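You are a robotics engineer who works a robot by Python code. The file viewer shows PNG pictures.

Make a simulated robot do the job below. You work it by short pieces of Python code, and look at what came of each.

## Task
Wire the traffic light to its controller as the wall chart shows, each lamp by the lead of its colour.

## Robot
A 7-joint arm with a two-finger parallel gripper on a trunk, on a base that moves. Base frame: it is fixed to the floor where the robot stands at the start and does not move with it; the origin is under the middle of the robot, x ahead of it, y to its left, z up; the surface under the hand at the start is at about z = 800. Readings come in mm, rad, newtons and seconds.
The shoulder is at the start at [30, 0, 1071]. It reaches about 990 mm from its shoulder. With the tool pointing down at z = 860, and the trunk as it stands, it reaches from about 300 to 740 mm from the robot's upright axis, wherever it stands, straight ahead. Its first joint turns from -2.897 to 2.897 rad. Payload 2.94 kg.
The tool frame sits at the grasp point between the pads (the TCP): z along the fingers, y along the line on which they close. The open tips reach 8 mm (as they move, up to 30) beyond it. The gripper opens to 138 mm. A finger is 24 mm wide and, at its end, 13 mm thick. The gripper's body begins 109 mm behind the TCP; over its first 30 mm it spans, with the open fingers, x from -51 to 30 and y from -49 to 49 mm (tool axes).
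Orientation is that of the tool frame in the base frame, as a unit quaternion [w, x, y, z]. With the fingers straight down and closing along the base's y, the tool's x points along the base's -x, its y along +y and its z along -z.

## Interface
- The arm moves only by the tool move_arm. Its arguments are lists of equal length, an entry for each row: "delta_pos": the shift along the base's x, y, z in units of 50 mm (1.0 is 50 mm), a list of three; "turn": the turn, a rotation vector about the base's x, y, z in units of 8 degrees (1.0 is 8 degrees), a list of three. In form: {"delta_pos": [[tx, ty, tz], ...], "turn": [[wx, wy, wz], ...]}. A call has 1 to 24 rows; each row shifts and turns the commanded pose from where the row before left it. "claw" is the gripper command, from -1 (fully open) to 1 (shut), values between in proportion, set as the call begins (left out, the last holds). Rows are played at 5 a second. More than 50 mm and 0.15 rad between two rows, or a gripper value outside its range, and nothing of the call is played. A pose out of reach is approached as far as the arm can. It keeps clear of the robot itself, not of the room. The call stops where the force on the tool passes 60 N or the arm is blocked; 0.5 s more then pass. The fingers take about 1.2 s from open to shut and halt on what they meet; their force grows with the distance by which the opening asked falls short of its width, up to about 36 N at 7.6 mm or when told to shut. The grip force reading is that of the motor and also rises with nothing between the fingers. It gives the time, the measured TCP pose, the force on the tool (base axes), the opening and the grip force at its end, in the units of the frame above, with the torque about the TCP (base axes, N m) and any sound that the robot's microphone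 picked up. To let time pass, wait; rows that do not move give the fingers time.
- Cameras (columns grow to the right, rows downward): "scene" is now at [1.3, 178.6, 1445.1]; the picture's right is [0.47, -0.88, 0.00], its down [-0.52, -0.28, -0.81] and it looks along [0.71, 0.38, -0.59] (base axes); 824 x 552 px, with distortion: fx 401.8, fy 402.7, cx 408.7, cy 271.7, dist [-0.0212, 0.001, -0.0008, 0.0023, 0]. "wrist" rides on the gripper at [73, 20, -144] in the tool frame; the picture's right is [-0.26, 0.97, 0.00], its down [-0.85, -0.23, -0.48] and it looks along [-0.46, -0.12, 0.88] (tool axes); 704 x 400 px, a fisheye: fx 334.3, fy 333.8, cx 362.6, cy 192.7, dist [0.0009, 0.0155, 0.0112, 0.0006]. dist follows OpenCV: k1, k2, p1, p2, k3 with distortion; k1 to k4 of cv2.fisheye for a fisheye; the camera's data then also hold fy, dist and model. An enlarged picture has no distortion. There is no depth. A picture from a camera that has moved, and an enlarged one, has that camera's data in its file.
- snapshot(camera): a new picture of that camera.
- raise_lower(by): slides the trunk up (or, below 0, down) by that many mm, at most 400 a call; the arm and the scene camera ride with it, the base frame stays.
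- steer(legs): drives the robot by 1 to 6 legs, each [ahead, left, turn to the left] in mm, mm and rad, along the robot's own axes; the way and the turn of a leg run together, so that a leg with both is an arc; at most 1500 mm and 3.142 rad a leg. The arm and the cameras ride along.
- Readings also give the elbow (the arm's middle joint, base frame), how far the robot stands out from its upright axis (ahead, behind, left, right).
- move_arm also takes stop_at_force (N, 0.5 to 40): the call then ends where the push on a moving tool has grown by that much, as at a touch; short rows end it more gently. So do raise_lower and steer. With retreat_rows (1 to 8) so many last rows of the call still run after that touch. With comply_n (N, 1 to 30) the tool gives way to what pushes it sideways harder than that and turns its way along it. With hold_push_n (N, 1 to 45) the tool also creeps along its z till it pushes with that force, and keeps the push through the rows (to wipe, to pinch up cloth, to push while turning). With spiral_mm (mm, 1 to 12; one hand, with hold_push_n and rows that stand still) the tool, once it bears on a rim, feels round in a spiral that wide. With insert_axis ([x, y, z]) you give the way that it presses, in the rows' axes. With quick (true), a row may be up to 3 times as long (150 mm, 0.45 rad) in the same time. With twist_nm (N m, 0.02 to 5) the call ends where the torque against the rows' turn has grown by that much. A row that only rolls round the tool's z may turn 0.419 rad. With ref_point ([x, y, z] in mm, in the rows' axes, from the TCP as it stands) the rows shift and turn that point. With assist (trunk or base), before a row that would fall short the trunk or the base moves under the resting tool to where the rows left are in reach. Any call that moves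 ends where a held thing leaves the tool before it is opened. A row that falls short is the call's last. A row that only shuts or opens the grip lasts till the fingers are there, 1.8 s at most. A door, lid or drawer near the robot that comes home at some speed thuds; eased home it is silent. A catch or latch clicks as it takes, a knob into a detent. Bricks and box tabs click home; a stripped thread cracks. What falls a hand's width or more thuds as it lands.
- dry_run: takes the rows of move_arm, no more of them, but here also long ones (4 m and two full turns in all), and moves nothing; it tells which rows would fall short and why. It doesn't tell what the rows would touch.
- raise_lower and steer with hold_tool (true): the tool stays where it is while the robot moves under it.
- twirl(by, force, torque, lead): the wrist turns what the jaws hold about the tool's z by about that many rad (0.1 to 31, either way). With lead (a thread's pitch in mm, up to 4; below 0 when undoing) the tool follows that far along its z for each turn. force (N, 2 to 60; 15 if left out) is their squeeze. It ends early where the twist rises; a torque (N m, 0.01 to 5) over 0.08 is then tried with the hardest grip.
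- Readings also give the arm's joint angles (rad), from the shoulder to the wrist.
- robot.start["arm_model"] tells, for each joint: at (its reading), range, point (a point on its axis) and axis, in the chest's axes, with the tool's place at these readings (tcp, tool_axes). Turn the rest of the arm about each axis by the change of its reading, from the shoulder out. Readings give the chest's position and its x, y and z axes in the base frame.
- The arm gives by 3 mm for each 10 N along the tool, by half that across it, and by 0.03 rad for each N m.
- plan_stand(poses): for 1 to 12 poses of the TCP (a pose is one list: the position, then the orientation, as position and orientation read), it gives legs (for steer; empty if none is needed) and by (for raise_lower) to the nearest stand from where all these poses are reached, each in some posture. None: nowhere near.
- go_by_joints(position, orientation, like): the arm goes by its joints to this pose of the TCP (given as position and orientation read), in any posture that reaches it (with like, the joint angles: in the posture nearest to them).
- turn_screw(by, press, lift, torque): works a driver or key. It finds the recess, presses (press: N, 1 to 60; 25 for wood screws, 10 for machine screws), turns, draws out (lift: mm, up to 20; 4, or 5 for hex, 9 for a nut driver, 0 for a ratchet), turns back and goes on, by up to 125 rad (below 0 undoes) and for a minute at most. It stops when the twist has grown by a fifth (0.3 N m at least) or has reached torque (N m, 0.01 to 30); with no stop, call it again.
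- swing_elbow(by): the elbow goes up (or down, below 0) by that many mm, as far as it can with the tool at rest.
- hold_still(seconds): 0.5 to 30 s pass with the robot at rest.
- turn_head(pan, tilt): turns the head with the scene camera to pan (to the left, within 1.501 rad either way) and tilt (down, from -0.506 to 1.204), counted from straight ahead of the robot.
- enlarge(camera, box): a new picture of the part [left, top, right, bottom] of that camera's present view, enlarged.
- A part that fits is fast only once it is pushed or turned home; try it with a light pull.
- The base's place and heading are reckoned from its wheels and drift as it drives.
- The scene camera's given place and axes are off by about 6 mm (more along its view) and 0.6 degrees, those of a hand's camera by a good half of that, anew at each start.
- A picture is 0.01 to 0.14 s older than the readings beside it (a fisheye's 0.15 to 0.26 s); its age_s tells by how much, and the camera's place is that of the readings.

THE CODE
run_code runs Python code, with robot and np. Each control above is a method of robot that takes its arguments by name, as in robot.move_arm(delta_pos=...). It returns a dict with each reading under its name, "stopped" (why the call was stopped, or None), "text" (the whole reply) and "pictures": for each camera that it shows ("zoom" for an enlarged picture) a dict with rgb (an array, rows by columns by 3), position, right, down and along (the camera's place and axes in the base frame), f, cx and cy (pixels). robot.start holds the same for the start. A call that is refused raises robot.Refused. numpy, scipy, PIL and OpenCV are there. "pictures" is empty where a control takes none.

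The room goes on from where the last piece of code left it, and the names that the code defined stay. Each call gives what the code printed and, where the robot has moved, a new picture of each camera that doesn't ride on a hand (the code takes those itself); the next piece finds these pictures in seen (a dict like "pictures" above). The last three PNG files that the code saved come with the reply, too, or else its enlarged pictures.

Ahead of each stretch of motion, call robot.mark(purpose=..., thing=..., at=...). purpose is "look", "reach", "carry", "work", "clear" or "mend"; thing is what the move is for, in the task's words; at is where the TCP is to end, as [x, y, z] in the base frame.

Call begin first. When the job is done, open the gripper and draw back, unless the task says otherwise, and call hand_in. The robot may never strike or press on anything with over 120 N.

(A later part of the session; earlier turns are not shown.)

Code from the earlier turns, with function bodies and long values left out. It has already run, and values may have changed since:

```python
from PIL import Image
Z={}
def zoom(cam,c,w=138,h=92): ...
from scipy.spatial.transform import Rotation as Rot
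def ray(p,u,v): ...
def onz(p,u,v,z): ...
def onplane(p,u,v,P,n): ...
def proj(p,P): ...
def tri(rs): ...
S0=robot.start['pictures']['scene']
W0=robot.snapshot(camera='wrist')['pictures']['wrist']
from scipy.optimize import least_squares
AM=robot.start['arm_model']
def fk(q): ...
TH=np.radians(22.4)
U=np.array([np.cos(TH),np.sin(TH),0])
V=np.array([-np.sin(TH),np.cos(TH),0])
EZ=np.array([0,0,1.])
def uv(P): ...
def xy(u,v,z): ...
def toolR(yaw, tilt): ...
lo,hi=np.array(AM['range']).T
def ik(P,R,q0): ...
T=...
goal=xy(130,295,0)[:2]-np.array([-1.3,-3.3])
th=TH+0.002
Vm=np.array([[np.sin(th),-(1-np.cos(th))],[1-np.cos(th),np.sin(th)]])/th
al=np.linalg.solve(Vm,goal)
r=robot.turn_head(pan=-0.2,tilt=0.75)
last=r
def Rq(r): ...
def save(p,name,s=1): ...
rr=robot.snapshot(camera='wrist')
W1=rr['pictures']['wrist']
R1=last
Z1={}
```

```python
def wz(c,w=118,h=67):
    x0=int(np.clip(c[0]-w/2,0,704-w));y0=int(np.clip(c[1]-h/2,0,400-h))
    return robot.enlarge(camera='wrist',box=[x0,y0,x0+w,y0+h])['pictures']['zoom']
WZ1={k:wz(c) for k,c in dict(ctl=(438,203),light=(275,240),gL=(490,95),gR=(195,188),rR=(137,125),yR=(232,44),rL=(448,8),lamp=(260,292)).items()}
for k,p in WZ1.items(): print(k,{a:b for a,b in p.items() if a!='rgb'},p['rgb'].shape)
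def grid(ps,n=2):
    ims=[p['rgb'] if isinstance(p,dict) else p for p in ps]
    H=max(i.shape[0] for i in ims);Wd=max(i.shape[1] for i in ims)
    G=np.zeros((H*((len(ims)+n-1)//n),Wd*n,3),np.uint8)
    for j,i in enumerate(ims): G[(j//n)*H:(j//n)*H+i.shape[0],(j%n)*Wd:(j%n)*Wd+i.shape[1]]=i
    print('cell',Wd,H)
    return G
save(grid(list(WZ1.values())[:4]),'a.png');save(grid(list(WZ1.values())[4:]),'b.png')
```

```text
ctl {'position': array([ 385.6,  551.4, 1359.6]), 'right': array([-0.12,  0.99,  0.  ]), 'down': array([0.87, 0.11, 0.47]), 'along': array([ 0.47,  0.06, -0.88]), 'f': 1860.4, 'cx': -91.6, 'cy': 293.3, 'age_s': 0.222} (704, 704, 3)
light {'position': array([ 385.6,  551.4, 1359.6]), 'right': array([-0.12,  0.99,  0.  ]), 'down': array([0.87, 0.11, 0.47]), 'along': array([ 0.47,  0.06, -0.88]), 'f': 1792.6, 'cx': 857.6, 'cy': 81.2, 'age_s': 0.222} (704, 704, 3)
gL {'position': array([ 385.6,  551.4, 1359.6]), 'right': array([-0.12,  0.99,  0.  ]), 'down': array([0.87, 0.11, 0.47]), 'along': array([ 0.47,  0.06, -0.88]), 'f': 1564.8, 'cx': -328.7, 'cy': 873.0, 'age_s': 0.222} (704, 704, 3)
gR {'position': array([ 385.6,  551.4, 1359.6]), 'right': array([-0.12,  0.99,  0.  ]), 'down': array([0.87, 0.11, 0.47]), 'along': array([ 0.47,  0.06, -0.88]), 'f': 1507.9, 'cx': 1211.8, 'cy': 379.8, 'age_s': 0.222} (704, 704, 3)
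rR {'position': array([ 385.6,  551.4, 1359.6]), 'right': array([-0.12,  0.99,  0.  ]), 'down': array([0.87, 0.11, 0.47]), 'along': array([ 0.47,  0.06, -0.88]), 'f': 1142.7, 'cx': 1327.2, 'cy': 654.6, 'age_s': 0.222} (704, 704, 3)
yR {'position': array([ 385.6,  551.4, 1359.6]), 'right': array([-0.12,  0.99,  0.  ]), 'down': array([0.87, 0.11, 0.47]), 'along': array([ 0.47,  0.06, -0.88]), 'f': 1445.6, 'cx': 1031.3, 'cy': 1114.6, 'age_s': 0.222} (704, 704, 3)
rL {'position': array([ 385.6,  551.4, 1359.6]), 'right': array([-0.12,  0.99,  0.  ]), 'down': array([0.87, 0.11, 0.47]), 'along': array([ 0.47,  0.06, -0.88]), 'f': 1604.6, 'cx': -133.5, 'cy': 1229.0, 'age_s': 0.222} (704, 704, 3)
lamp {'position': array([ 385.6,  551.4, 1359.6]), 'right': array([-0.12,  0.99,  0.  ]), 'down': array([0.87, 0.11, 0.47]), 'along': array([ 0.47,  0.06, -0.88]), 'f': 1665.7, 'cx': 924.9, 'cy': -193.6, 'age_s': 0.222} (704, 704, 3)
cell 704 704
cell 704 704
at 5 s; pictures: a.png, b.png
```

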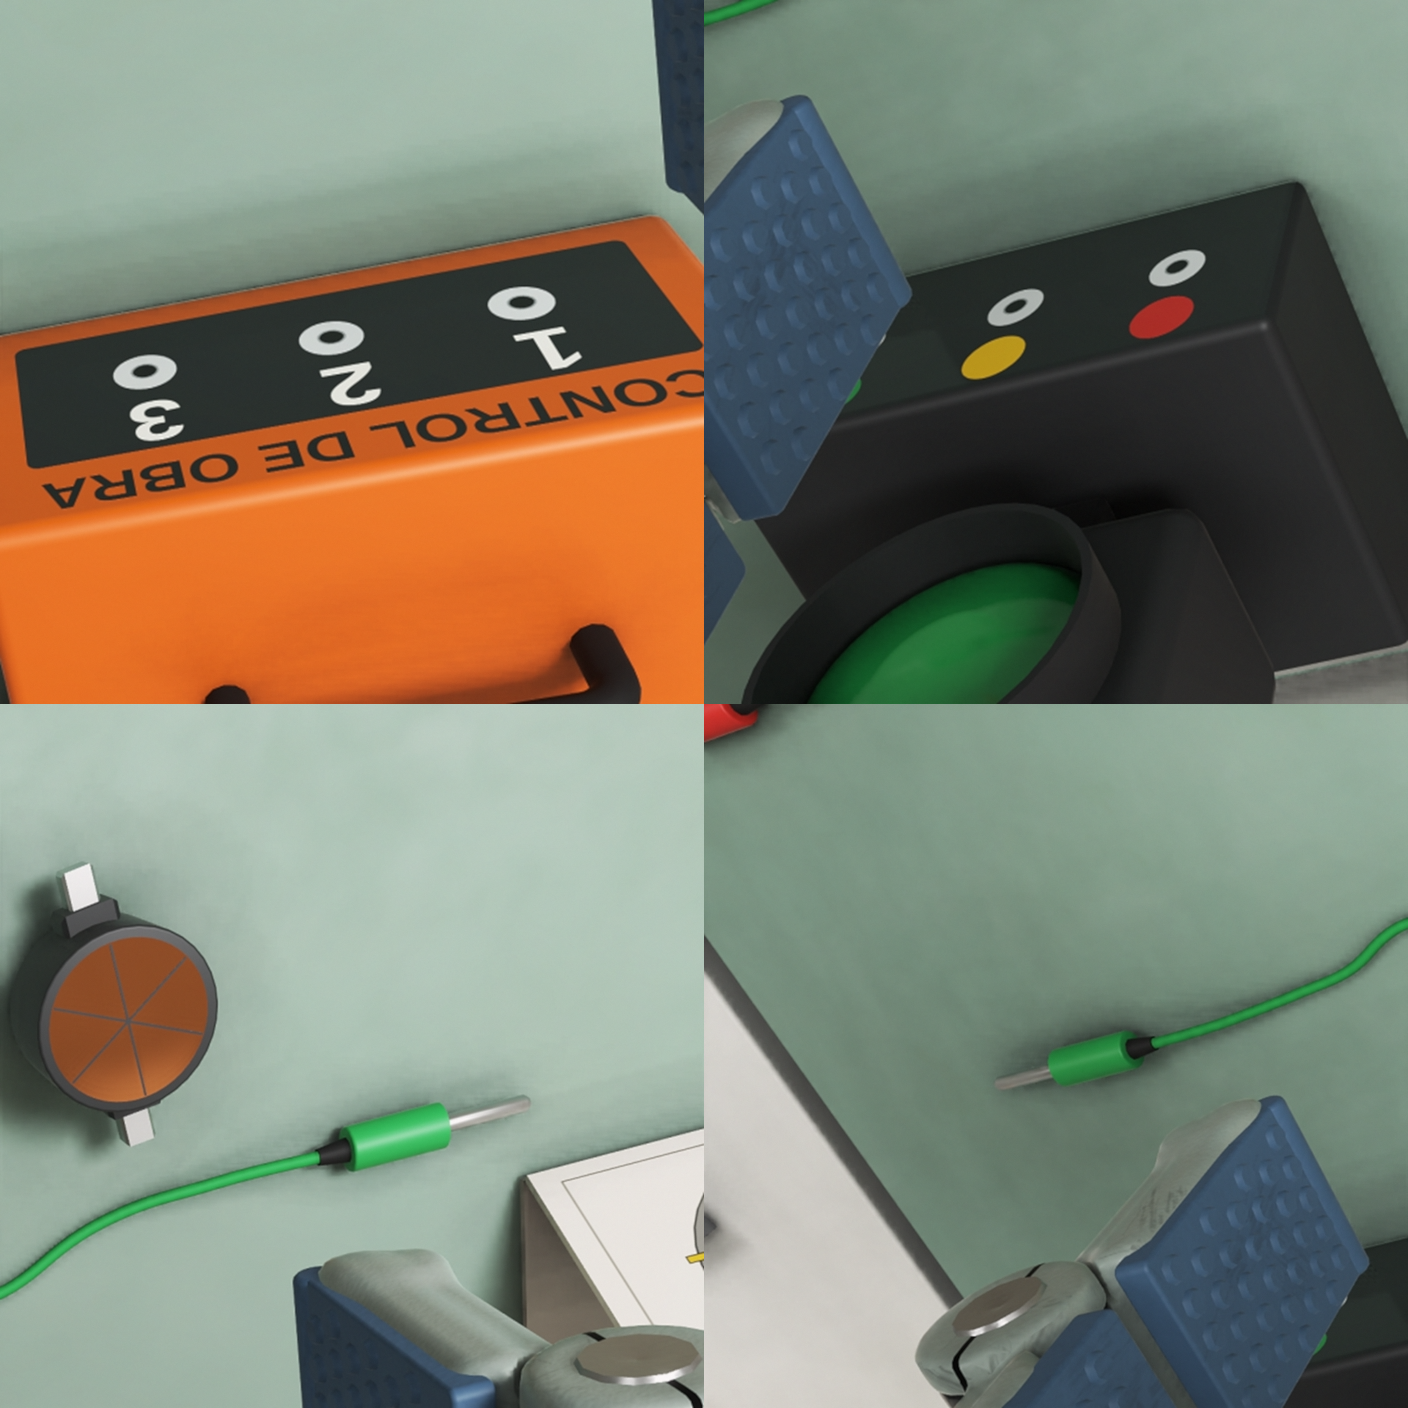

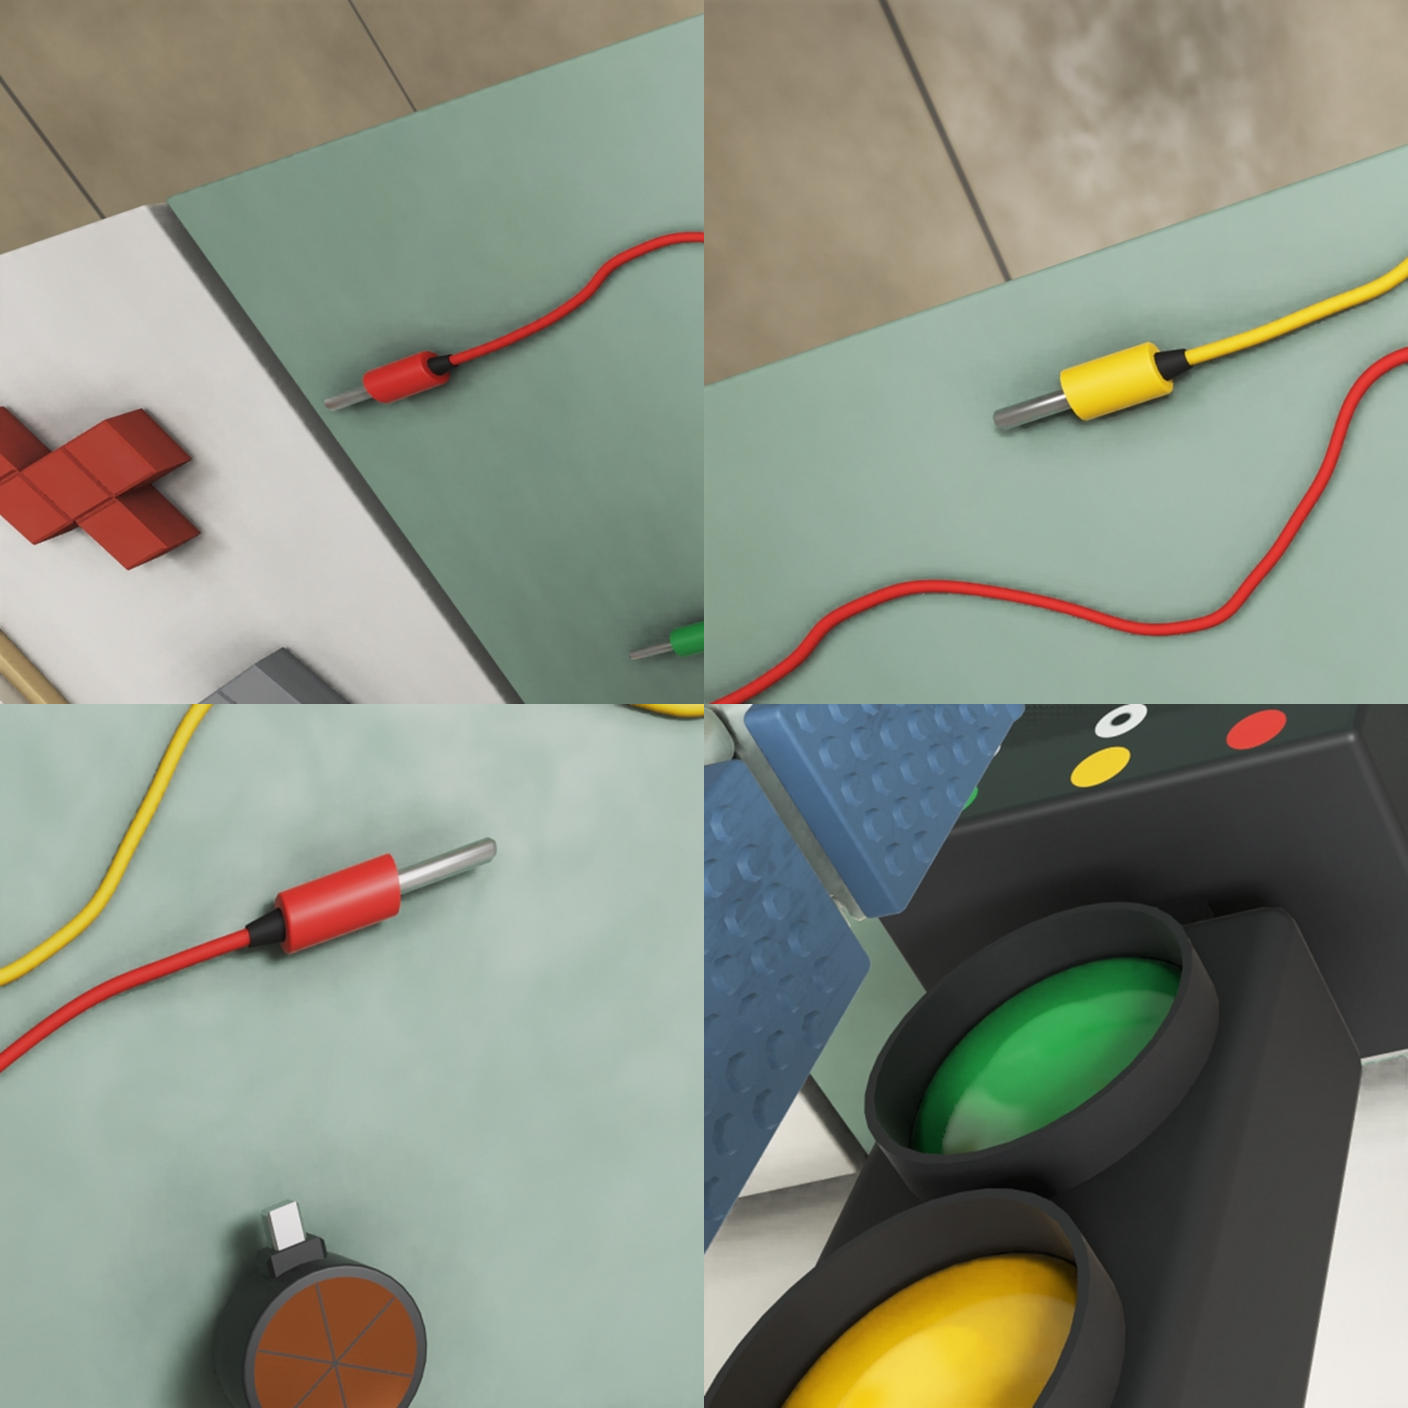

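```python
np.set_printoptions(precision=3,suppress=True,linewidth=150)
def camR(p): 
    M=np.column_stack([p['right'],p['down'],p['along']]);u,_,vt=np.linalg.svd(M);return u@vt
for Wp,r in((W0,robot.start),(W1,R1)):
    R=Rq(r);print(R.T@(Wp['position']-r['position']));print((R.T@camR(Wp)).T)
OBS=[] # (point, picture, u, v, cam, stand, shot, sigma_px)
def ob(name,p,u,v,cam,stand,shot,s=1.5): OBS.append((name,{k:x for k,x in p.items() if k!='rgb'},u,v,cam,stand,shot,s))
for n,q in dict(c1=(243,376),c2=(379,391),c3=(518,405)).items(): ob(n,Z['ctl'],*q,'s',0,'s0')
for n,q in dict(lr=(231,368),ly=(379,378),lg=(528,387),dr=(236,311),dy=(386.5,320),dg=(539,330)).items(): ob(n,Z['light'],*q,'s',0,'s0')
for k,(t,b) in dict(gL=((258,262),(521,283)),gR=((566,284),(273,262)),rL=((247,262),(567,280)),rR=((604,286),(261,268)),yL=((238,263),(544,289)),yR=((599,292),(245,261))).items():
    ob(k+'t',Z[k],*t,'s',0,'s0',2);ob(k+'b',Z[k],*b,'s',0,'s0',2)
ob('pr',Z['gL'],652,375,'s',0,'s0')
for n,q in dict(c1=(266.5,391.5),c2=(422,379),c3=(575,366.5)).items(): ob(n,Z1['ctl'],*q,'s',1,'s1')
for n,q in dict(lr=(403,383),ly=(544,365),dr=(410,325),dy=(553,308)).items(): ob(n,Z1['light'],*q,'s',1,'s1')
for k,(t,b) in dict(gL=((169,245),(378,217)),rL=((211,314),(583,238)),yL=((176,308),(603,231))).items():
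    ob(k+'t',Z1[k],*t,'s',1,'s1',2);ob(k+'b',Z1[k],*b,'s',1,'s1',2)
ob('pr',Z1['gL'],562,263,'s',1,'s1')
for n,q in dict(c1=(521.5,303),c2=(331,337.5),c3=(144.5,371.5)).items(): ob(n,WZ1['ctl'],*q,'w',1,'w1')
for n,q in dict(lr=(473,267),ly=(311.5,307),dr=(457.5,317),dy=(289.5,357)).items(): ob(n,WZ1['light'],*q,'w',1,'w1')
for k,(t,b) in dict(gL=((530,398),(318,454)),gR=((292,381),(451,340)),rL=((496,143),(248,233)),rR=((326,404),(452,361)),yR=((290,420),(484,359))).items():
    ob(k+'t',WZ1[k],*t,'w',1,'w1',2);ob(k+'b',WZ1[k],*b,'w',1,'w1',2)
ob('pr',WZ1['gL'],128,317,'w',1,'w1')
ob('lr',W0,1196/2-.25,317/2-.25,'w',0,'w0',.7);ob('dr',W0,1213/2-.25,328/2-.25,'w',0,'w0',.7);ob('ly',W0,1151/2-.25,349/2-.25,'w',0,'w0',.7);ob('c3',W0,1338/2-.25,221/2-.25,'w',0,'w0',.7);ob('rRt',W0,805/2,237/2,'w',0,'w0',1);ob('rRb',W0,869/2,191/2,'w',0,'w0',1)
def fixpose(p,cam,stand,shot,C):
    R=camR(p);o=np.array(p['position'],float);c=C[cam]
    o=o+R@c[:3];R=R@Rot.from_rotvec(c[3:]).as_matrix()
    if shot in C:
        o=o+C[shot][:3];R=Rot.from_rotvec(C[shot][3:]).as_matrix()@R
    if stand==0:
        D=Rot.from_rotvec([0,0,C['d'][2]]).as_matrix();o=D@o+np.r_[C['d'][:2],0];R=D@R
    return o,R
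def fix(p,cam='w',shot=None,stand=1):
    o,R=fixpose(p,cam,stand,shot,CAL);q=dict(p);q.update(position=o,right=R[:,0],down=R[:,1],along=R[:,2]);return q
def BA(show=True,extra=None):
    global CAL,PT
    names=sorted({o[0] for o in OBS});names=[n for n in names if len({o[6] for o in OBS if o[0]==n})>1]
    obs=[o for o in OBS if o[0] in names];shots=sorted({o[6] for o in obs})
    dirs=[camR(o[1]).T@ray(o[1],o[2],o[3])[1] for o in obs]
    P0=np.concatenate([tri([ray(o[1],o[2],o[3]) for o in obs if o[0]==n])[0] for n in names])
    sig=np.r_[[2.5,2.5,3.5],[.005]*3,[4,4,6],[.008]*3,[5,5,.01],np.tile([.6,.6,.6,.001,.001,.001],len(shots))]
    def un(x):
        c=x[:len(sig)]*sig;C={'w':c[:6],'s':c[6:12],'d':c[12:15]}
        for i,s in enumerate(shots):C[s]=c[15+6*i:21+6*i]
        return C,{n:x[len(sig)+3*i:len(sig)+3*i+3] for i,n in enumerate(names)}
    first={}
    for o in obs:first.setdefault(o[6],o)
    def f(x):
        C,P=un(x);res=[];ps={s:fixpose(o[1],o[4],o[5],s,C) for s,o in first.items()}
        for o,d in zip(obs,dirs):
            oo,R=ps[o[6]];c=R.T@(P[o[0]]-oo);c/=np.linalg.norm(c)
            res.append((c-d)*o[1]['f']/o[7])
        return np.concatenate(res+[x[:len(sig)]]+([extra(C,P)] if extra else []))
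    s=least_squares(f,np.r_[np.zeros(len(sig)),P0]);CAL,PT=un(s.x)
    sd=np.sqrt(np.diag(np.linalg.inv(s.jac.T@s.jac)));SC,SP=un(sd)
    print('cost',round(s.cost,1),'n',len(obs),'w',CAL['w'],'+-',SC['w'][:3],'s',CAL['s'],'d',CAL['d'])
    for i,o in enumerate(obs):
        e=np.linalg.norm(s.fun[3*i:3*i+3])
        if e>2.5:print('  big',o[0],o[6],round(e,1))
    if show:
        for n in names:
            if show is True or n in show: print(n,uv(PT[n]).round(1),SP[n].round(1))
BA()
for k,(a,b) in dict(rL=((445,775-549),(455,854-549)),yL=((440,1314-1098),(452,1399-1098))).items():
    p=fix(Z1[k],'s','s1');o,d1=ray(p,*a);_,d2=ray(p,*b);print(k,'dia',np.linalg.norm(d1-d2)*np.linalg.norm(PT[k+'b']-o))
```

```text
[  72.712   20.288 -144.205]
[[-0.26   0.966  0.001]
 [-0.85  -0.228 -0.475]
 [-0.458 -0.125  0.88 ]]
[  74.068   19.769 -146.09 ]
[[-0.262  0.965  0.002]
 [-0.85  -0.23  -0.475]
 [-0.458 -0.126  0.88 ]]
cost 6.0 n 58 w [-0.969 -0.334  0.907  0.001  0.008  0.   ] +- [2.068 2.349 3.085] s [ 0.851 -1.532  0.571  0.001  0.008 -0.007] d [-2.414 -0.471  0.001]
c1 [887.8 478.  846.6] [5.1 3.9 5.5]
c2 [884.3 418.3 846.3] [5.2 3.6 5.4]
c3 [881.1 358.6 846. ] [5.3 3.4 5.4]
dr [868.7 146.6 873.9] [5.6 3.1 5.1]
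dy [869.   86.9 874. ] [5.8 3.2 5.2]
gLb [752.4 549.7 809.4] [4.1 3.7 5.6]
gLt [751.9 621.1 810.3] [4.  4.1 5.7]
gRb [752.6  -5.1 808.3] [5.5 3.4 5.6]
gRt [751.9 -76.3 809.2] [5.7 3.7 5.7]
lr [868.5 146.7 845.3] [5.7 3.2 5.3]
ly [869.1  86.8 845.3] [5.8 3.2 5.3]
pr [680.1 481.9 850.1] [3.6 3.1 5.1]
rLb [563.9 482.2 809.4] [3.1 2.8 5.4]
rLt [560.6 553.9 810. ] [3.  3.1 5.5]
rRb [588.2 -72.1 808.1] [4.7 3.6 5.6]
rRt [ 589.5 -142.7  810.5] [5.  3.9 5.7]
yLb [522.7 741.8 809.3] [3.  4.5 6.4]
yLt [521.5 813.3 810.5] [3.  5.2 6.7]
yRb [525.4 186.9 809. ] [3.5 2.5 5.5]
yRt [525.1 115.2 809.9] [3.7 2.7 5.5]
rL dia 15.297715356902767
yL dia 15.219957055917545
at 5 s; pictures: none, as the robot has not moved
```

```python
from scipy.spatial.transform import Slerp
from scipy.ndimage import gaussian_filter1d
TILT=25.;THD=22.4
def claw(w): return float(1-2*w/138.)
def rows(P0,R0,wps,step=42,ang=0.13,smooth=0.5,nmin=2):
    Ps=[np.array(P0,float)]+[np.array(w[0],float) for w in wps];Rs=Rot.from_matrix([R0]+[w[1] for w in wps])
    c=[max(np.linalg.norm(Ps[i+1]-Ps[i])/step,(Rs[i+1]*Rs[i].inv()).magnitude()/ang,1e-3) for i in range(len(wps))]
    s=np.r_[0,np.cumsum(c)];n=max(nmin,int(np.ceil(s[-1]))+2);K=20
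    pad=1. if n>2 else 0.
    t=np.linspace(0,n,n*K+1);ss=np.clip((t-pad)/(n-2*pad),0,1)*s[-1]
    P=np.column_stack([np.interp(ss,s,[p[j] for p in Ps]) for j in range(3)])
    if pad:
        P=gaussian_filter1d(P,smooth*K,axis=0,mode='nearest');ss=gaussian_filter1d(ss,smooth*K,mode='nearest')
    P=P[::K].copy();ss=np.clip(ss[::K],0,s[-1]);P[0]=Ps[0];P[-1]=Ps[-1];ss[0]=0;ss[-1]=s[-1]
    R=Slerp(s,Rs)(ss)
    return (np.diff(P,axis=0)/50).tolist(),[(np.degrees((R[i+1]*R[i].inv()).as_rotvec())/8).tolist() for i in range(n)]
CP=np.array(last['position']);CR=Rq(last)
def rep(r):
    P=np.array(r['position']);print('t',r['clock'],'stopped',r['stopped'],'uvz',uv(P).round(1),'err',uv(P-CP).round(1),'rot',np.degrees(uv(Rot.from_matrix(Rq(r)@CR.T).as_rotvec())).round(2),'F',uv(np.array(r['force'])).round(1),'M',uv(np.array(r['torque'])).round(2),'open',r['opening'],r['grip_force'],'q',r['joint angles'],'chest',r['chest position'])
    for k in r:
        if k not in robot.start: print('   ',k,r[k])
def go(wps,step=42,ang=0.13,nmin=2,dry=False,**kw):
    global CP,CR,last
    d,t=rows(CP,CR,wps,step,ang,nmin=nmin)
    if dry: print(len(d),robot.dry_run(delta_pos=d,turn=t)['text']);return
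    r=robot.move_arm(delta_pos=d,turn=t,**kw);last=r
    CP,CR=np.array(wps[-1][0],float),wps[-1][1]
    rep(r)
    if r['stopped']: CP=np.array(r['position'])
    return r
def mark(p,t,P): robot.mark(purpose=p,thing=t,at=[round(float(x),1) for x in P])
Rg=toolR(THD+90.4,TILT)
G=xy(752.2,576,809.6)-30*Rg[:,2]
pre=G+np.array([0,0,55.])
go([(pre,Rg)],dry=True)
```

```text
15 every row is in reach
at 5 s; pictures: scene
```

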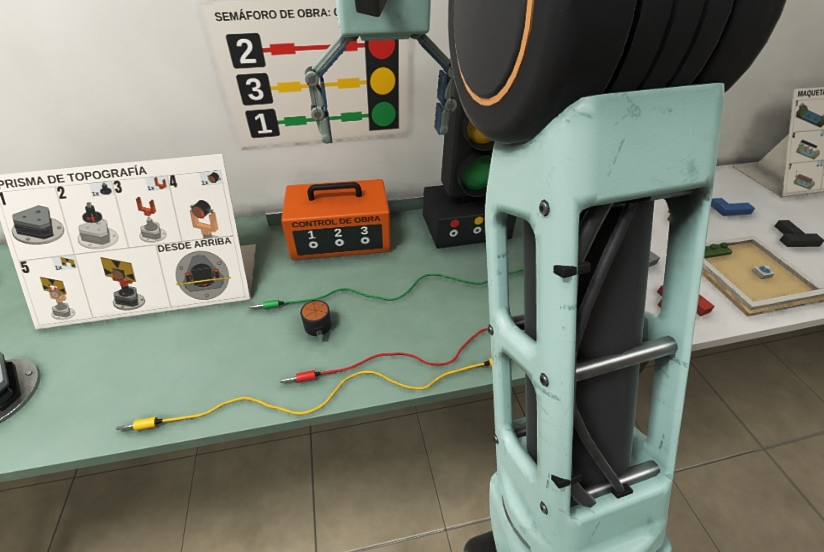

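```python
mark('reach','green lead, left plug',G)
r=go([(pre,Rg)],claw=claw(40));print(r['text'],list(r['pictures']))
def snap():
    W=robot.snapshot(camera='wrist')['pictures']['wrist']
    R=Rq(last);print('cam in tool',(R.T@(W['position']-last['position'])).round(1))
    return W
W2=snap();R2=last;save(W2,'w.png',2)
for n in PT: print(n,proj(fix(W2),PT[n]).round(1))
```

```text
t 8.4 stopped None uvz [752.7 561.8 893.8] err [ 0.4 -1.6  2. ] rot [-0.07  0.11 -0.22] F [-0.6 -0.2  0.5] M [0.02 0.01 0.  ] open 40.1 0.0 q [-0.007, 0.874, 0.421, 1.264, 0.127, 0.935, -1.382] chest [6.9, 328.0, 1070.9]
    joints allow a turn about the tool's z of [4.887, -2.094]
clock: 8.4
position: [481.8, 806.2, 893.8]
orientation: [-0.119, 0.812, -0.542, -0.18]
force: [-0.5, -0.4, 0.5]
torque: [0.01, 0.02, 0.0]
opening: 40.1
grip_force: 0.0
joint angles: [-0.007, 0.874, 0.421, 1.264, 0.127, 0.935, -1.382]
elbow: [303.9, 465.5, 1280.1]
joints allow a turn about the tool's z of: [4.887, -2.094]
trunk travel left (down, up): [-291.0, 162.0]
robot x, y, heading: [4.4, 327.5, 0.383]
stands out: [668.0, 283.0, 289.0, 283.0]
chest position: [6.9, 328.0, 1070.9]
chest axes: [[0.9263, 0.3768, -0.0001], [-0.3768, 0.9263, 0.0], [0.0001, 0.0001, 1.0]]
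head pan, tilt: [-0.201, 0.752] []
cam in tool [  71.8   19.5 -143.8]
c1 [84.1 91.7]
c2 [18.3  2.8]
c3 [ -60.8 -110.9]
dr [634.9 489.3]
dy [603.7 475.6]
gLb [342.6  73. ]
gLt [367.9 148.2]
gRb [485.3 538.4]
gRt [479.1 518.5]
lr [643.1 523.4]
ly [610.3 503.7]
pr [470.7 -37.6]
rLb [615.3 -65.6]
rLt [601.6  31.8]
rRb [359.6 533.5]
rRt [370.8 517. ]
yLb [583.1 176.1]
yLt [568.5 209.7]
yRb [200.9 629.5]
yRt [248.1 590.4]
at 8 s; pictures: scene, w.png
```

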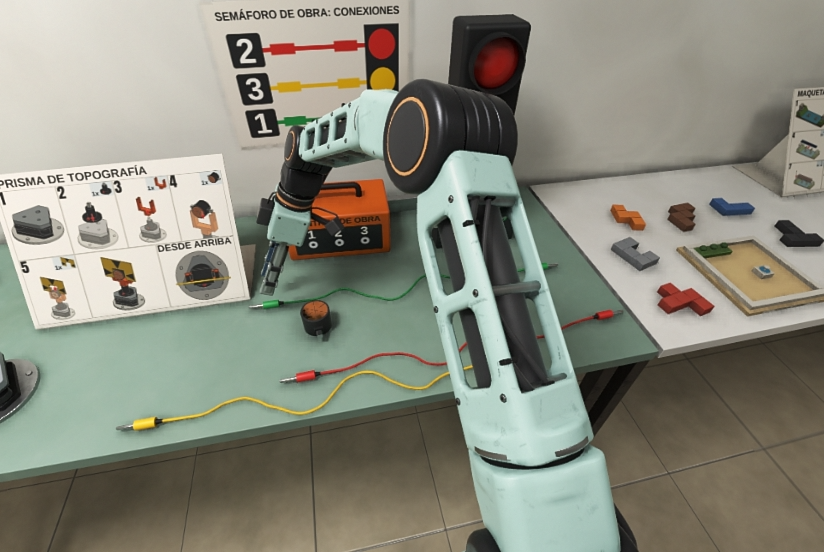

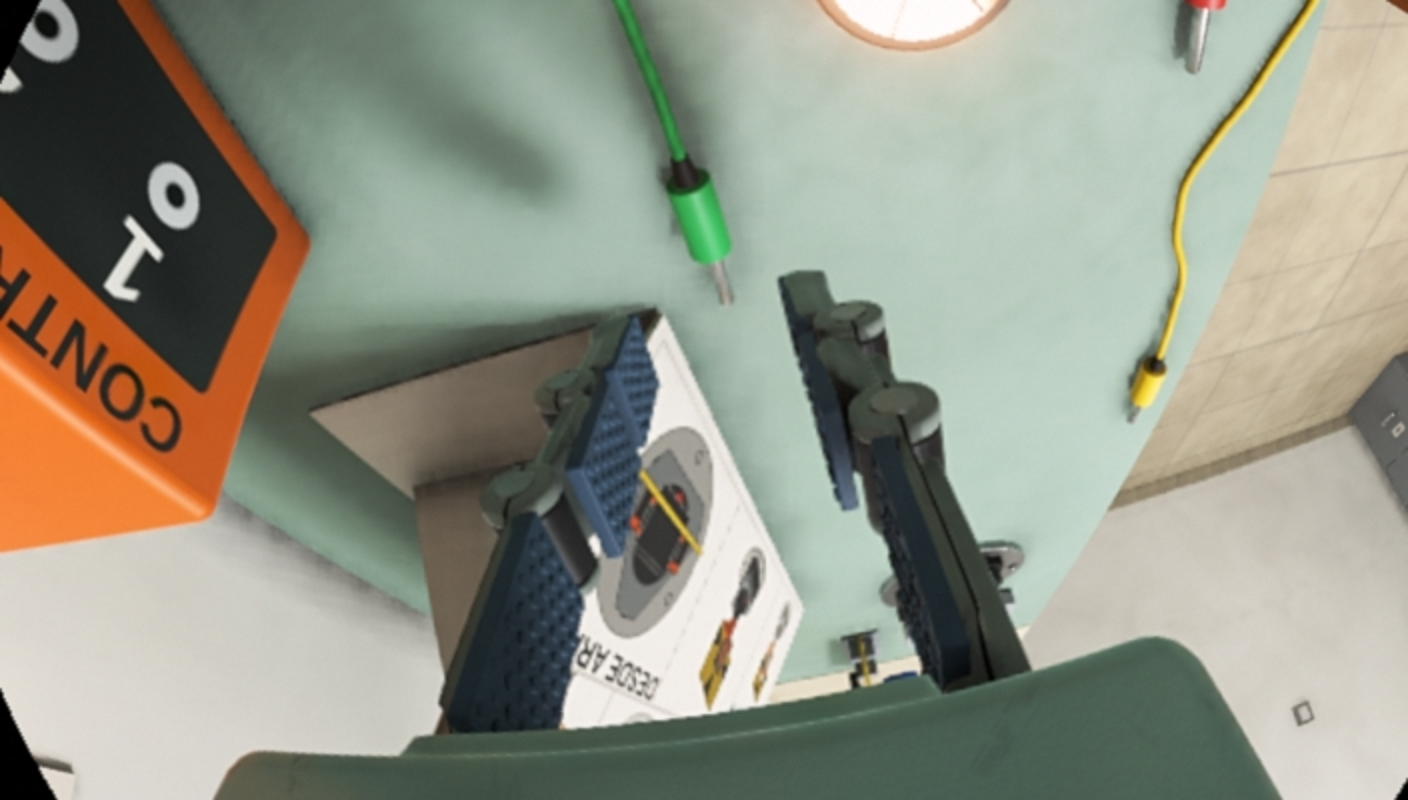

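```python
def wz(c,w=118):
    x0=int(np.clip(c[0]-w/2,0,704-w));y0=int(np.clip(c[1]-w/2,0,400-w))
    return robot.enlarge(camera='wrist',box=[x0,y0,x0+w,y0+w])['pictures']['zoom']
WZ2={k:wz(c) for k,c in dict(gL=(352,115),f=(365,175),ctl=(60,60),rL=(595,40),yL=(575,195)).items()}
Z2={'h':zoom('scene',(280,290)),'rR':zoom('scene',(580,290))}
for k,p in WZ2.items():print(p['position'])
print(W2['position'],Z2['h']['position'],Z1['gL']['position'],Z2['h']['along'],Z1['gL']['along'])
save(grid(list(WZ2.values())[:4]),'a.png');save(WZ2['yL'],'b.png');save(grid(list(Z2.values()),1),'c.png')
```

```text
[512.2 682.7 994. ]
[512.2 682.7 994. ]
[512.2 682.7 994. ]
[512.2 682.7 994. ]
[512.2 682.7 994. ]
[512.2 682.7 994. ] [ -31.7  438.5 1434. ] [ -31.8  438.5 1434. ] [ 0.718  0.135 -0.683] [ 0.718  0.135 -0.683]
cell 704 704
cell 824 549
at 8 s; pictures: a.png, b.png, c.png
```

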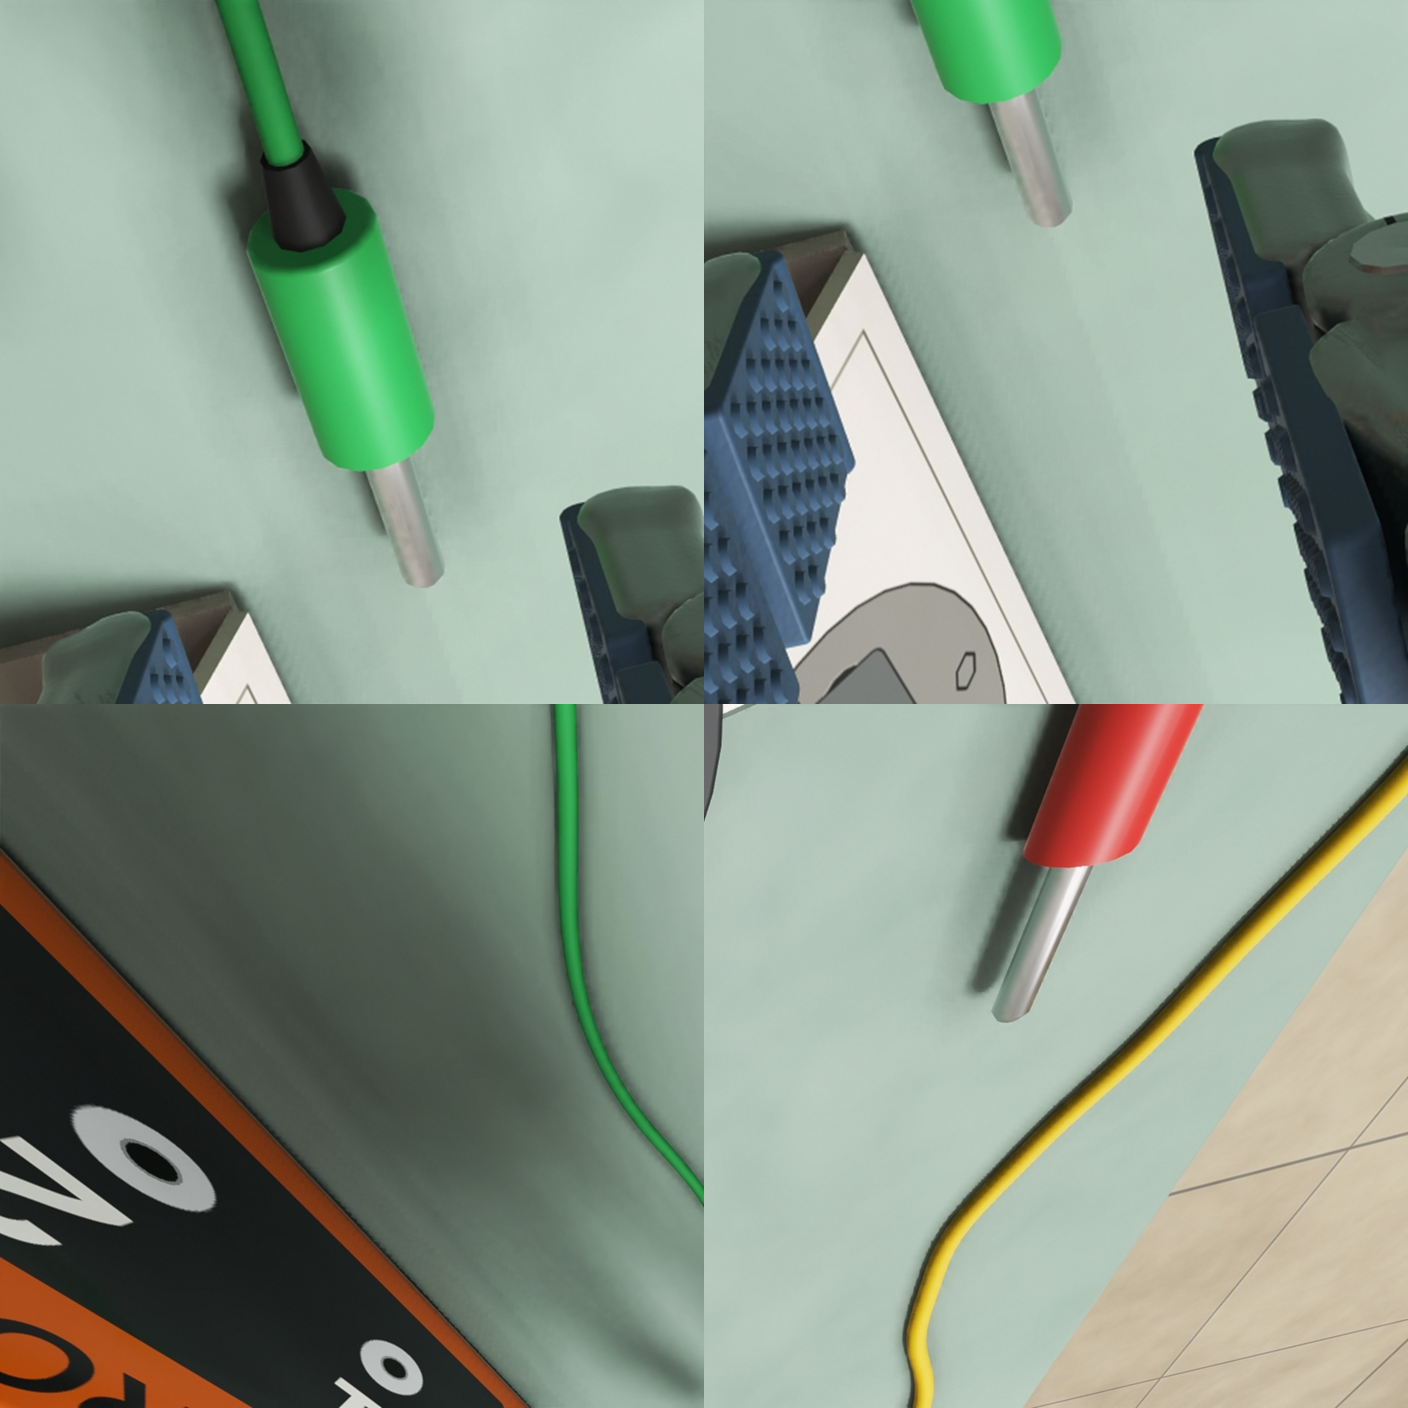

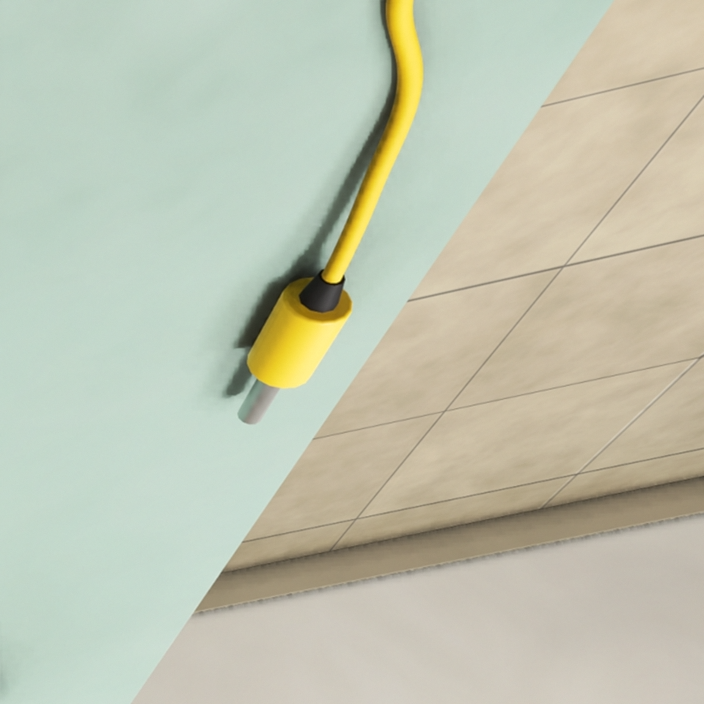

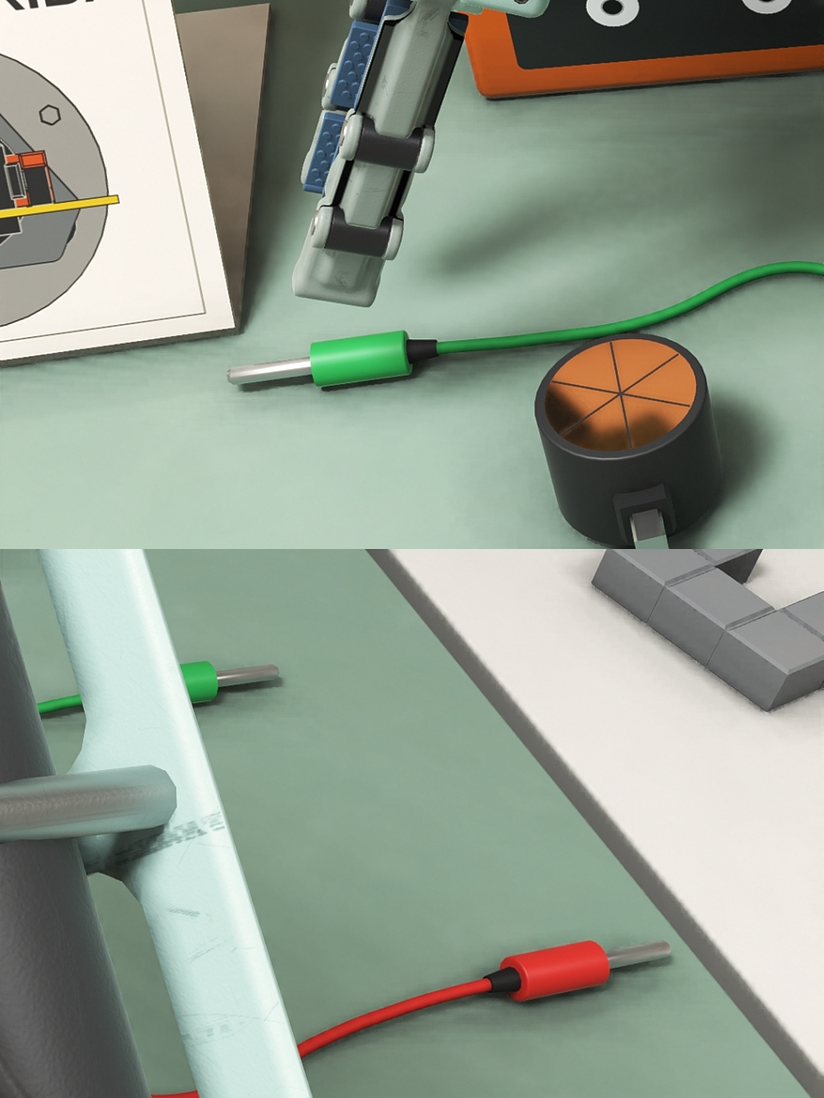

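```python
ob('gLb',WZ2['gL'],286,155,'w',1,'w2',3);ob('gLt',WZ2['gL'],426,580,'w',1,'w2',4)
ob('c2',WZ2['ctl'],151,459,'w',1,'w2',3);ob('c1',WZ2['ctl'],394,665,'w',1,'w2')
ob('rLt',WZ2['rL'],305,316,'w',1,'w2',4);ob('yLb',WZ2['yL'],332,278,'w',1,'w2',3);ob('yLt',WZ2['yL'],248,419,'w',1,'w2',3)
ob('rRt',Z2['rR'],670,399,'s',1,'s1',2);ob('rRb',Z2['rR'],487,437,'s',1,'s1',2);ob('gRt',Z2['rR'],278,122,'s',1,'s1',2)
BA()
# camera in tool frame
Rc=np.column_stack([[-0.261,0.965,0.0],[-0.85,-0.229,-0.475],[-0.458,-0.125,0.88]]);u_,_,vt=np.linalg.svd(Rc);Rc=u_@vt;tc=np.array([73,19.8,-144.4])
def intool(p):
    q=dict(p);R=Rc@Rot.from_rotvec(CAL['w'][3:]).as_matrix();q.update(position=tc+Rc@CAL['w'][:3],right=R[:,0],down=R[:,1],along=R[:,2]);return q
EX,EY=np.eye(3)[:2]
for p,q,x,y in [(WZ2['f'],(72,248),12,-20),(WZ2['f'],(153,466),-12,-20),(WZ2['f'],(490,144),12,20),(WZ1['gR'],(577,391),12,-69),(WZ1['gR'],(665,558),-12,-69),(WZ1['gL'],(292,566),12,69),(WZ1['ctl'],(667,188),-12,69)]:
    print(x,y,onplane(intool(p),*q,EX*x,EX).round(1),onplane(intool(p),*q,EY*y,EY).round(1))
p=fix(Z2['h'],'s','s1');R=Rq(R2);P=np.array(R2['position'])
for q in [(293,296),(372,308)]: print(R.T@(onplane(p,*q,P+R[:,1]*32,R[:,1])-P))
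for q in [(301,190)]: print(R.T@(onplane(p,*q,P-R[:,1]*20,R[:,1])-P))
print(CAL['w2'],CAL['w1'])
```

```text
cost 8.0 n 68 w [ 1.045 -0.543 -0.815  0.     0.01  -0.002] +- [1.414 1.821 2.062] s [-0.766 -1.512 -1.659  0.002  0.006 -0.009] d [-2.021 -0.737  0.   ]
c1 [889.4 482.2 846.1] [1.9 1.8 3.1]
c2 [886.  422.2 845.8] [1.9 1.7 3.1]
c3 [882.9 362.2 845.6] [1.9 1.7 3.1]
dr [870.8 149.4 873.7] [2.2 1.9 3.1]
dy [871.3  89.5 873.8] [2.4 2.  3.2]
gLb [753.  553.7 808.9] [1.3 1.4 2.8]
gLt [752.9 625.6 809.2] [1.4 1.5 2.8]
gRb [754.8  -3.2 807.6] [2.5 2.1 3.5]
gRt [754.1 -74.8 808.5] [2.6 2.3 3.6]
lr [870.7 149.5 845. ] [2.2 1.9 3.2]
ly [871.4  89.4 845. ] [2.3 2.  3.3]
pr [680.6 485.4 849.7] [1.2 1.3 2.7]
rLb [564.  485.4 808.8] [1.2 1.1 2.9]
rLt [560.6 557.4 809.3] [1.2 1.1 2.7]
rRb [589.9 -70.9 807.1] [2.3 2.2 3.6]
rRt [ 591.3 -141.7  809.6] [2.5 2.4 3.7]
yLb [521.8 745.5 809.2] [1.5 1.4 2.7]
yLt [520.9 818.  809.4] [1.6 1.7 2.8]
yRb [526.2 189.  808.3] [1.6 1.4 3.2]
yRt [526.1 117.  809.1] [1.8 1.6 3.3]
12 -20 [ 12.  -20.1  27.5] [ 12.1 -20.   27.3]
-12 -20 [-12.  -19.4  26.4] [-13.3 -20.   28.9]
12 20 [12.  20.7 27.1] [-117.    20.   387.4]
12 -69 [ 12.  -68.7   5.8] [ 11.8 -69.    6.3]
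-12 -69 [-12.  -68.9   6.1] [-12.1 -69.    6.2]
12 69 [12.  69.8  6.4] [13.1 69.   3.8]
-12 69 [-12.   69.4   4.9] [-11.3  69.    3.6]
[-13.96   32.     27.297]
[11.067 32.    27.052]
[-14.251 -20.     28.005]
[ 0.035 -0.172  0.09  -0.    -0.     0.   ] [ 0.14   0.291 -0.219  0.001 -0.     0.   ]
at 8 s; pictures: none, as the robot has not moved
```

```python
def tcp_of(W):
    R=camR(W)@Rc.T;return np.array(W['position'])-R@tc,R
def snap():
    W=robot.snapshot(camera='wrist')['pictures']['wrist']
    P,R=tcp_of(W);print('tcp by camera',uv(P).round(1),'vs cmd',uv(P-CP).round(1),np.degrees(uv(Rot.from_matrix(R@CR.T).as_rotvec())).round(2))
    return W
Pc,_=tcp_of(W2);print(uv(Pc),uv(CP))
CP=(Pc+np.array(R2['position']))/2
Rg=toolR(THD+90.2,TILT)
G=xy(753,580,807.2)-30*Rg[:,2]
r=go([(G+8*EZ,Rg)],step=25,claw=claw(32))
r=go([(G,Rg)],stop_at_force=4)
W3=snap();R3=last;WZ3=wz((365,180),150);save(WZ3,'a.png');Z3=zoom('scene',(270,295),90,60);save(Z3,'b.png');save(W3,'w.png',2)
```

```text
[752.931 563.24  893.931] [752.289 563.322 891.789]
t 9.6 stopped None uvz [753.1 568.3 842.7] err [0.  1.  0.3] rot [-0.07  0.11 -0.02] F [ 0.4  0.2 -0.1] M [0.03 0.02 0.03] open 32.0 0.1 q [-0.017, 0.956, 0.415, 1.272, 0.115, 0.85, -1.403] chest [6.9, 327.9, 1070.9]
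    joints allow a turn about the tool's z of [4.887, -2.094]
t 10.5 stopped None uvz [754.  567.2 834.1] err [ 1.  -0.2 -0.3] rot [-0.07  0.11 -0.02] F [ 0.5 -0.6  0.2] M [-0.01  0.02  0.02] open 32.0 0.1 q [-0.017, 0.969, 0.415, 1.274, 0.113, 0.838, -1.407] chest [6.8, 327.9, 1070.9]
    joints allow a turn about the tool's z of [4.887, -2.094]
tcp by camera [751.8 570.2 834.6] vs cmd [-1.2  2.9  0.2] [ 0.1   0.14 -0.  ]
at 11 s; pictures: scene, a.png, b.png, w.png
```

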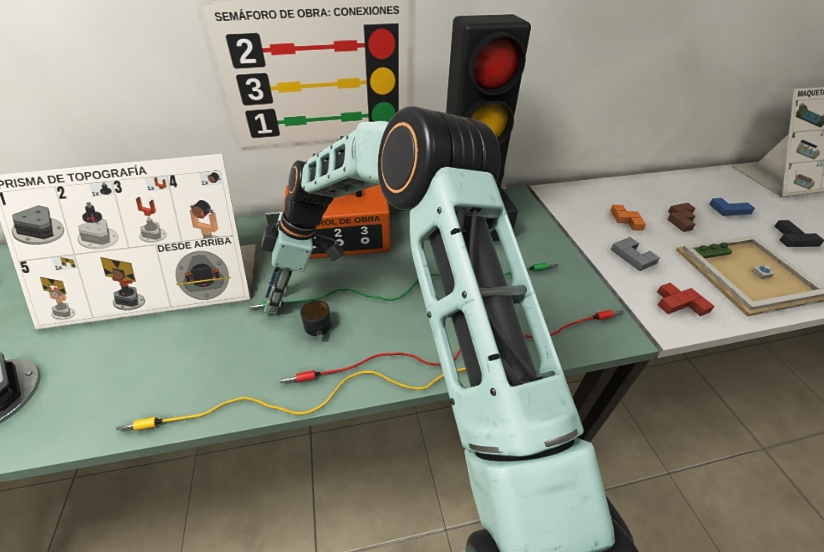

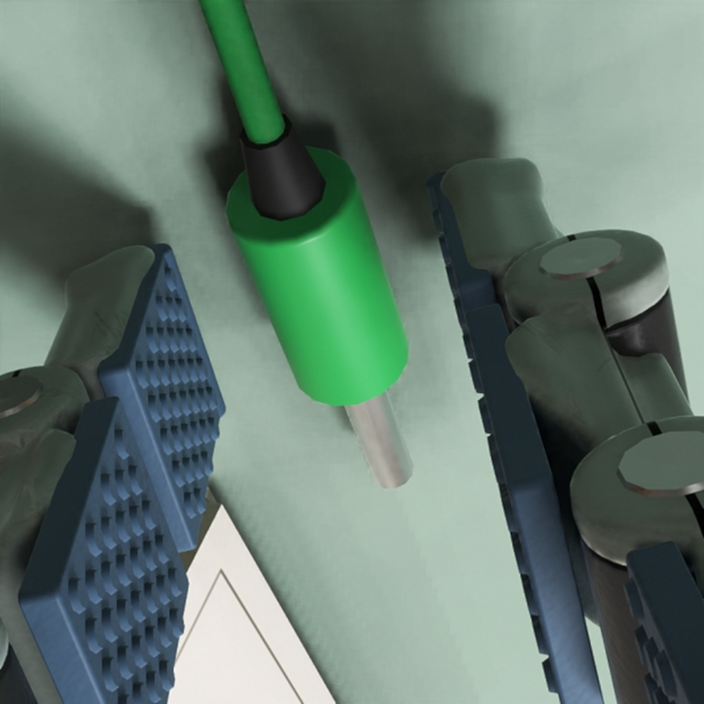

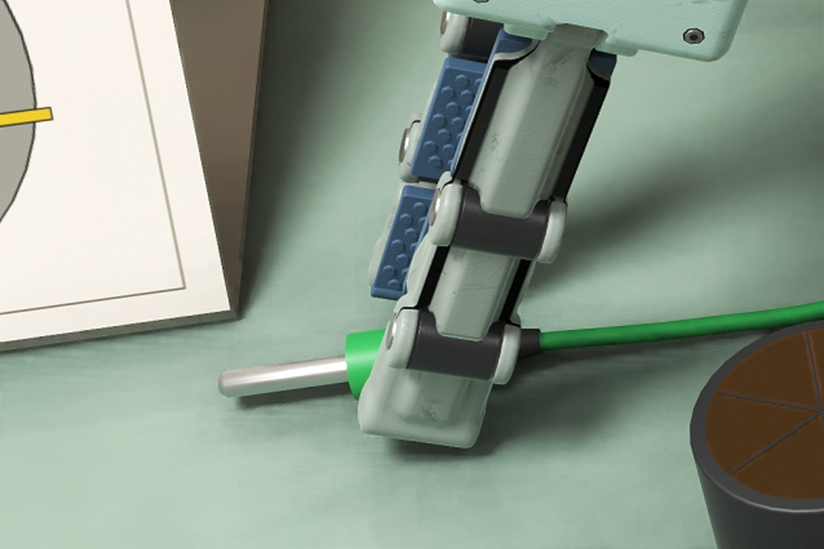

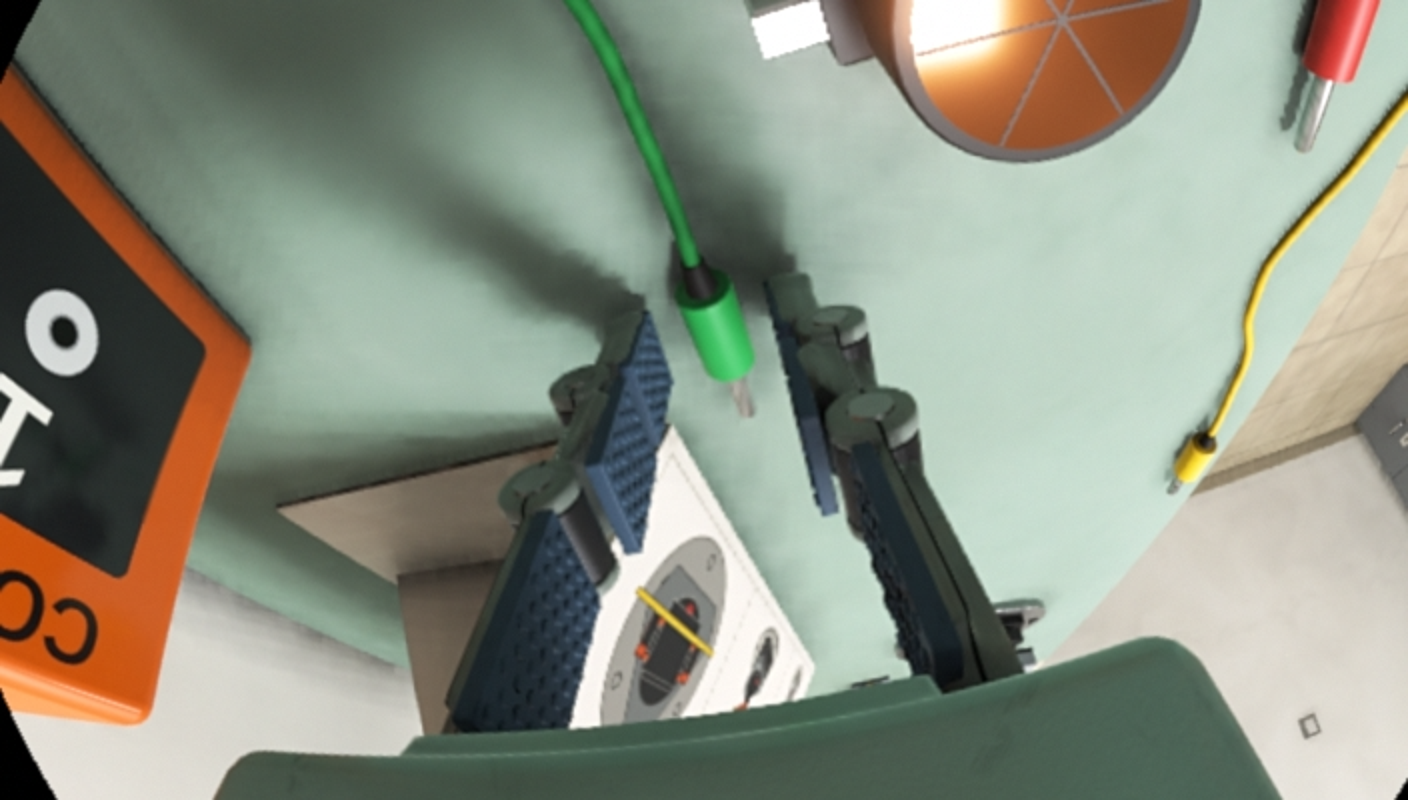

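```python
WZ3c=wz((40,165));WZ3p=wz((530,40));WZ3r=wz((650,60))
save(grid([WZ3c,WZ3p,WZ3r,wz((595,230))]),'a.png')
p=intool(WZ3)
for nm,q in dict(b=(265,129),rear=(292,195),t=(394,479)).items():
    o,d=ray(p,*q);print(nm,o,d,[uv(CP+CR@(o+d*(z-(CP+CR@o)[2])/(CR@d)[2])).round(1) for z in(807,809)])
o,d1=ray(p,227,210);o,d2=ray(p,357,180);print('angular dia',np.linalg.norm(d1-d2))
o,d1=ray(WZ2['gL'],248,250);o,d2=ray(WZ2['gL'],377,211);print('angular dia before',np.linalg.norm(d1-d2))
for q,x in [((166,243),12),((225,410),-12),((427,176),12)]:
    P=onplane(p,*q,EX*x,EX);print(P,uv(CP+CR@P))
```

```text
cell 704 704
b [  73.563   21.035 -144.859] [-0.282 -0.118  0.952] [array([752.3, 552.3, 807. ]), array([752. , 550.5, 809. ])]
rear [  73.563   21.035 -144.859] [-0.326 -0.112  0.939] [array([752. , 563.2, 807. ]), array([751.7, 561.2, 809. ])]
t [  73.563   21.035 -144.859] [-0.506 -0.09   0.858] [array([752.3, 625.2, 807. ]), array([752. , 622.3, 809. ])]
angular dia 0.08751537891409707
angular dia before 0.06997599520071507
[ 12.    -15.96   26.979] [769.002 567.904 804.866]
[-12.    -15.717  26.967] [768.684 589.649 815.021]
[12.    16.781 27.352] [736.261 567.947 804.528]
at 11 s; pictures: a.png
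```

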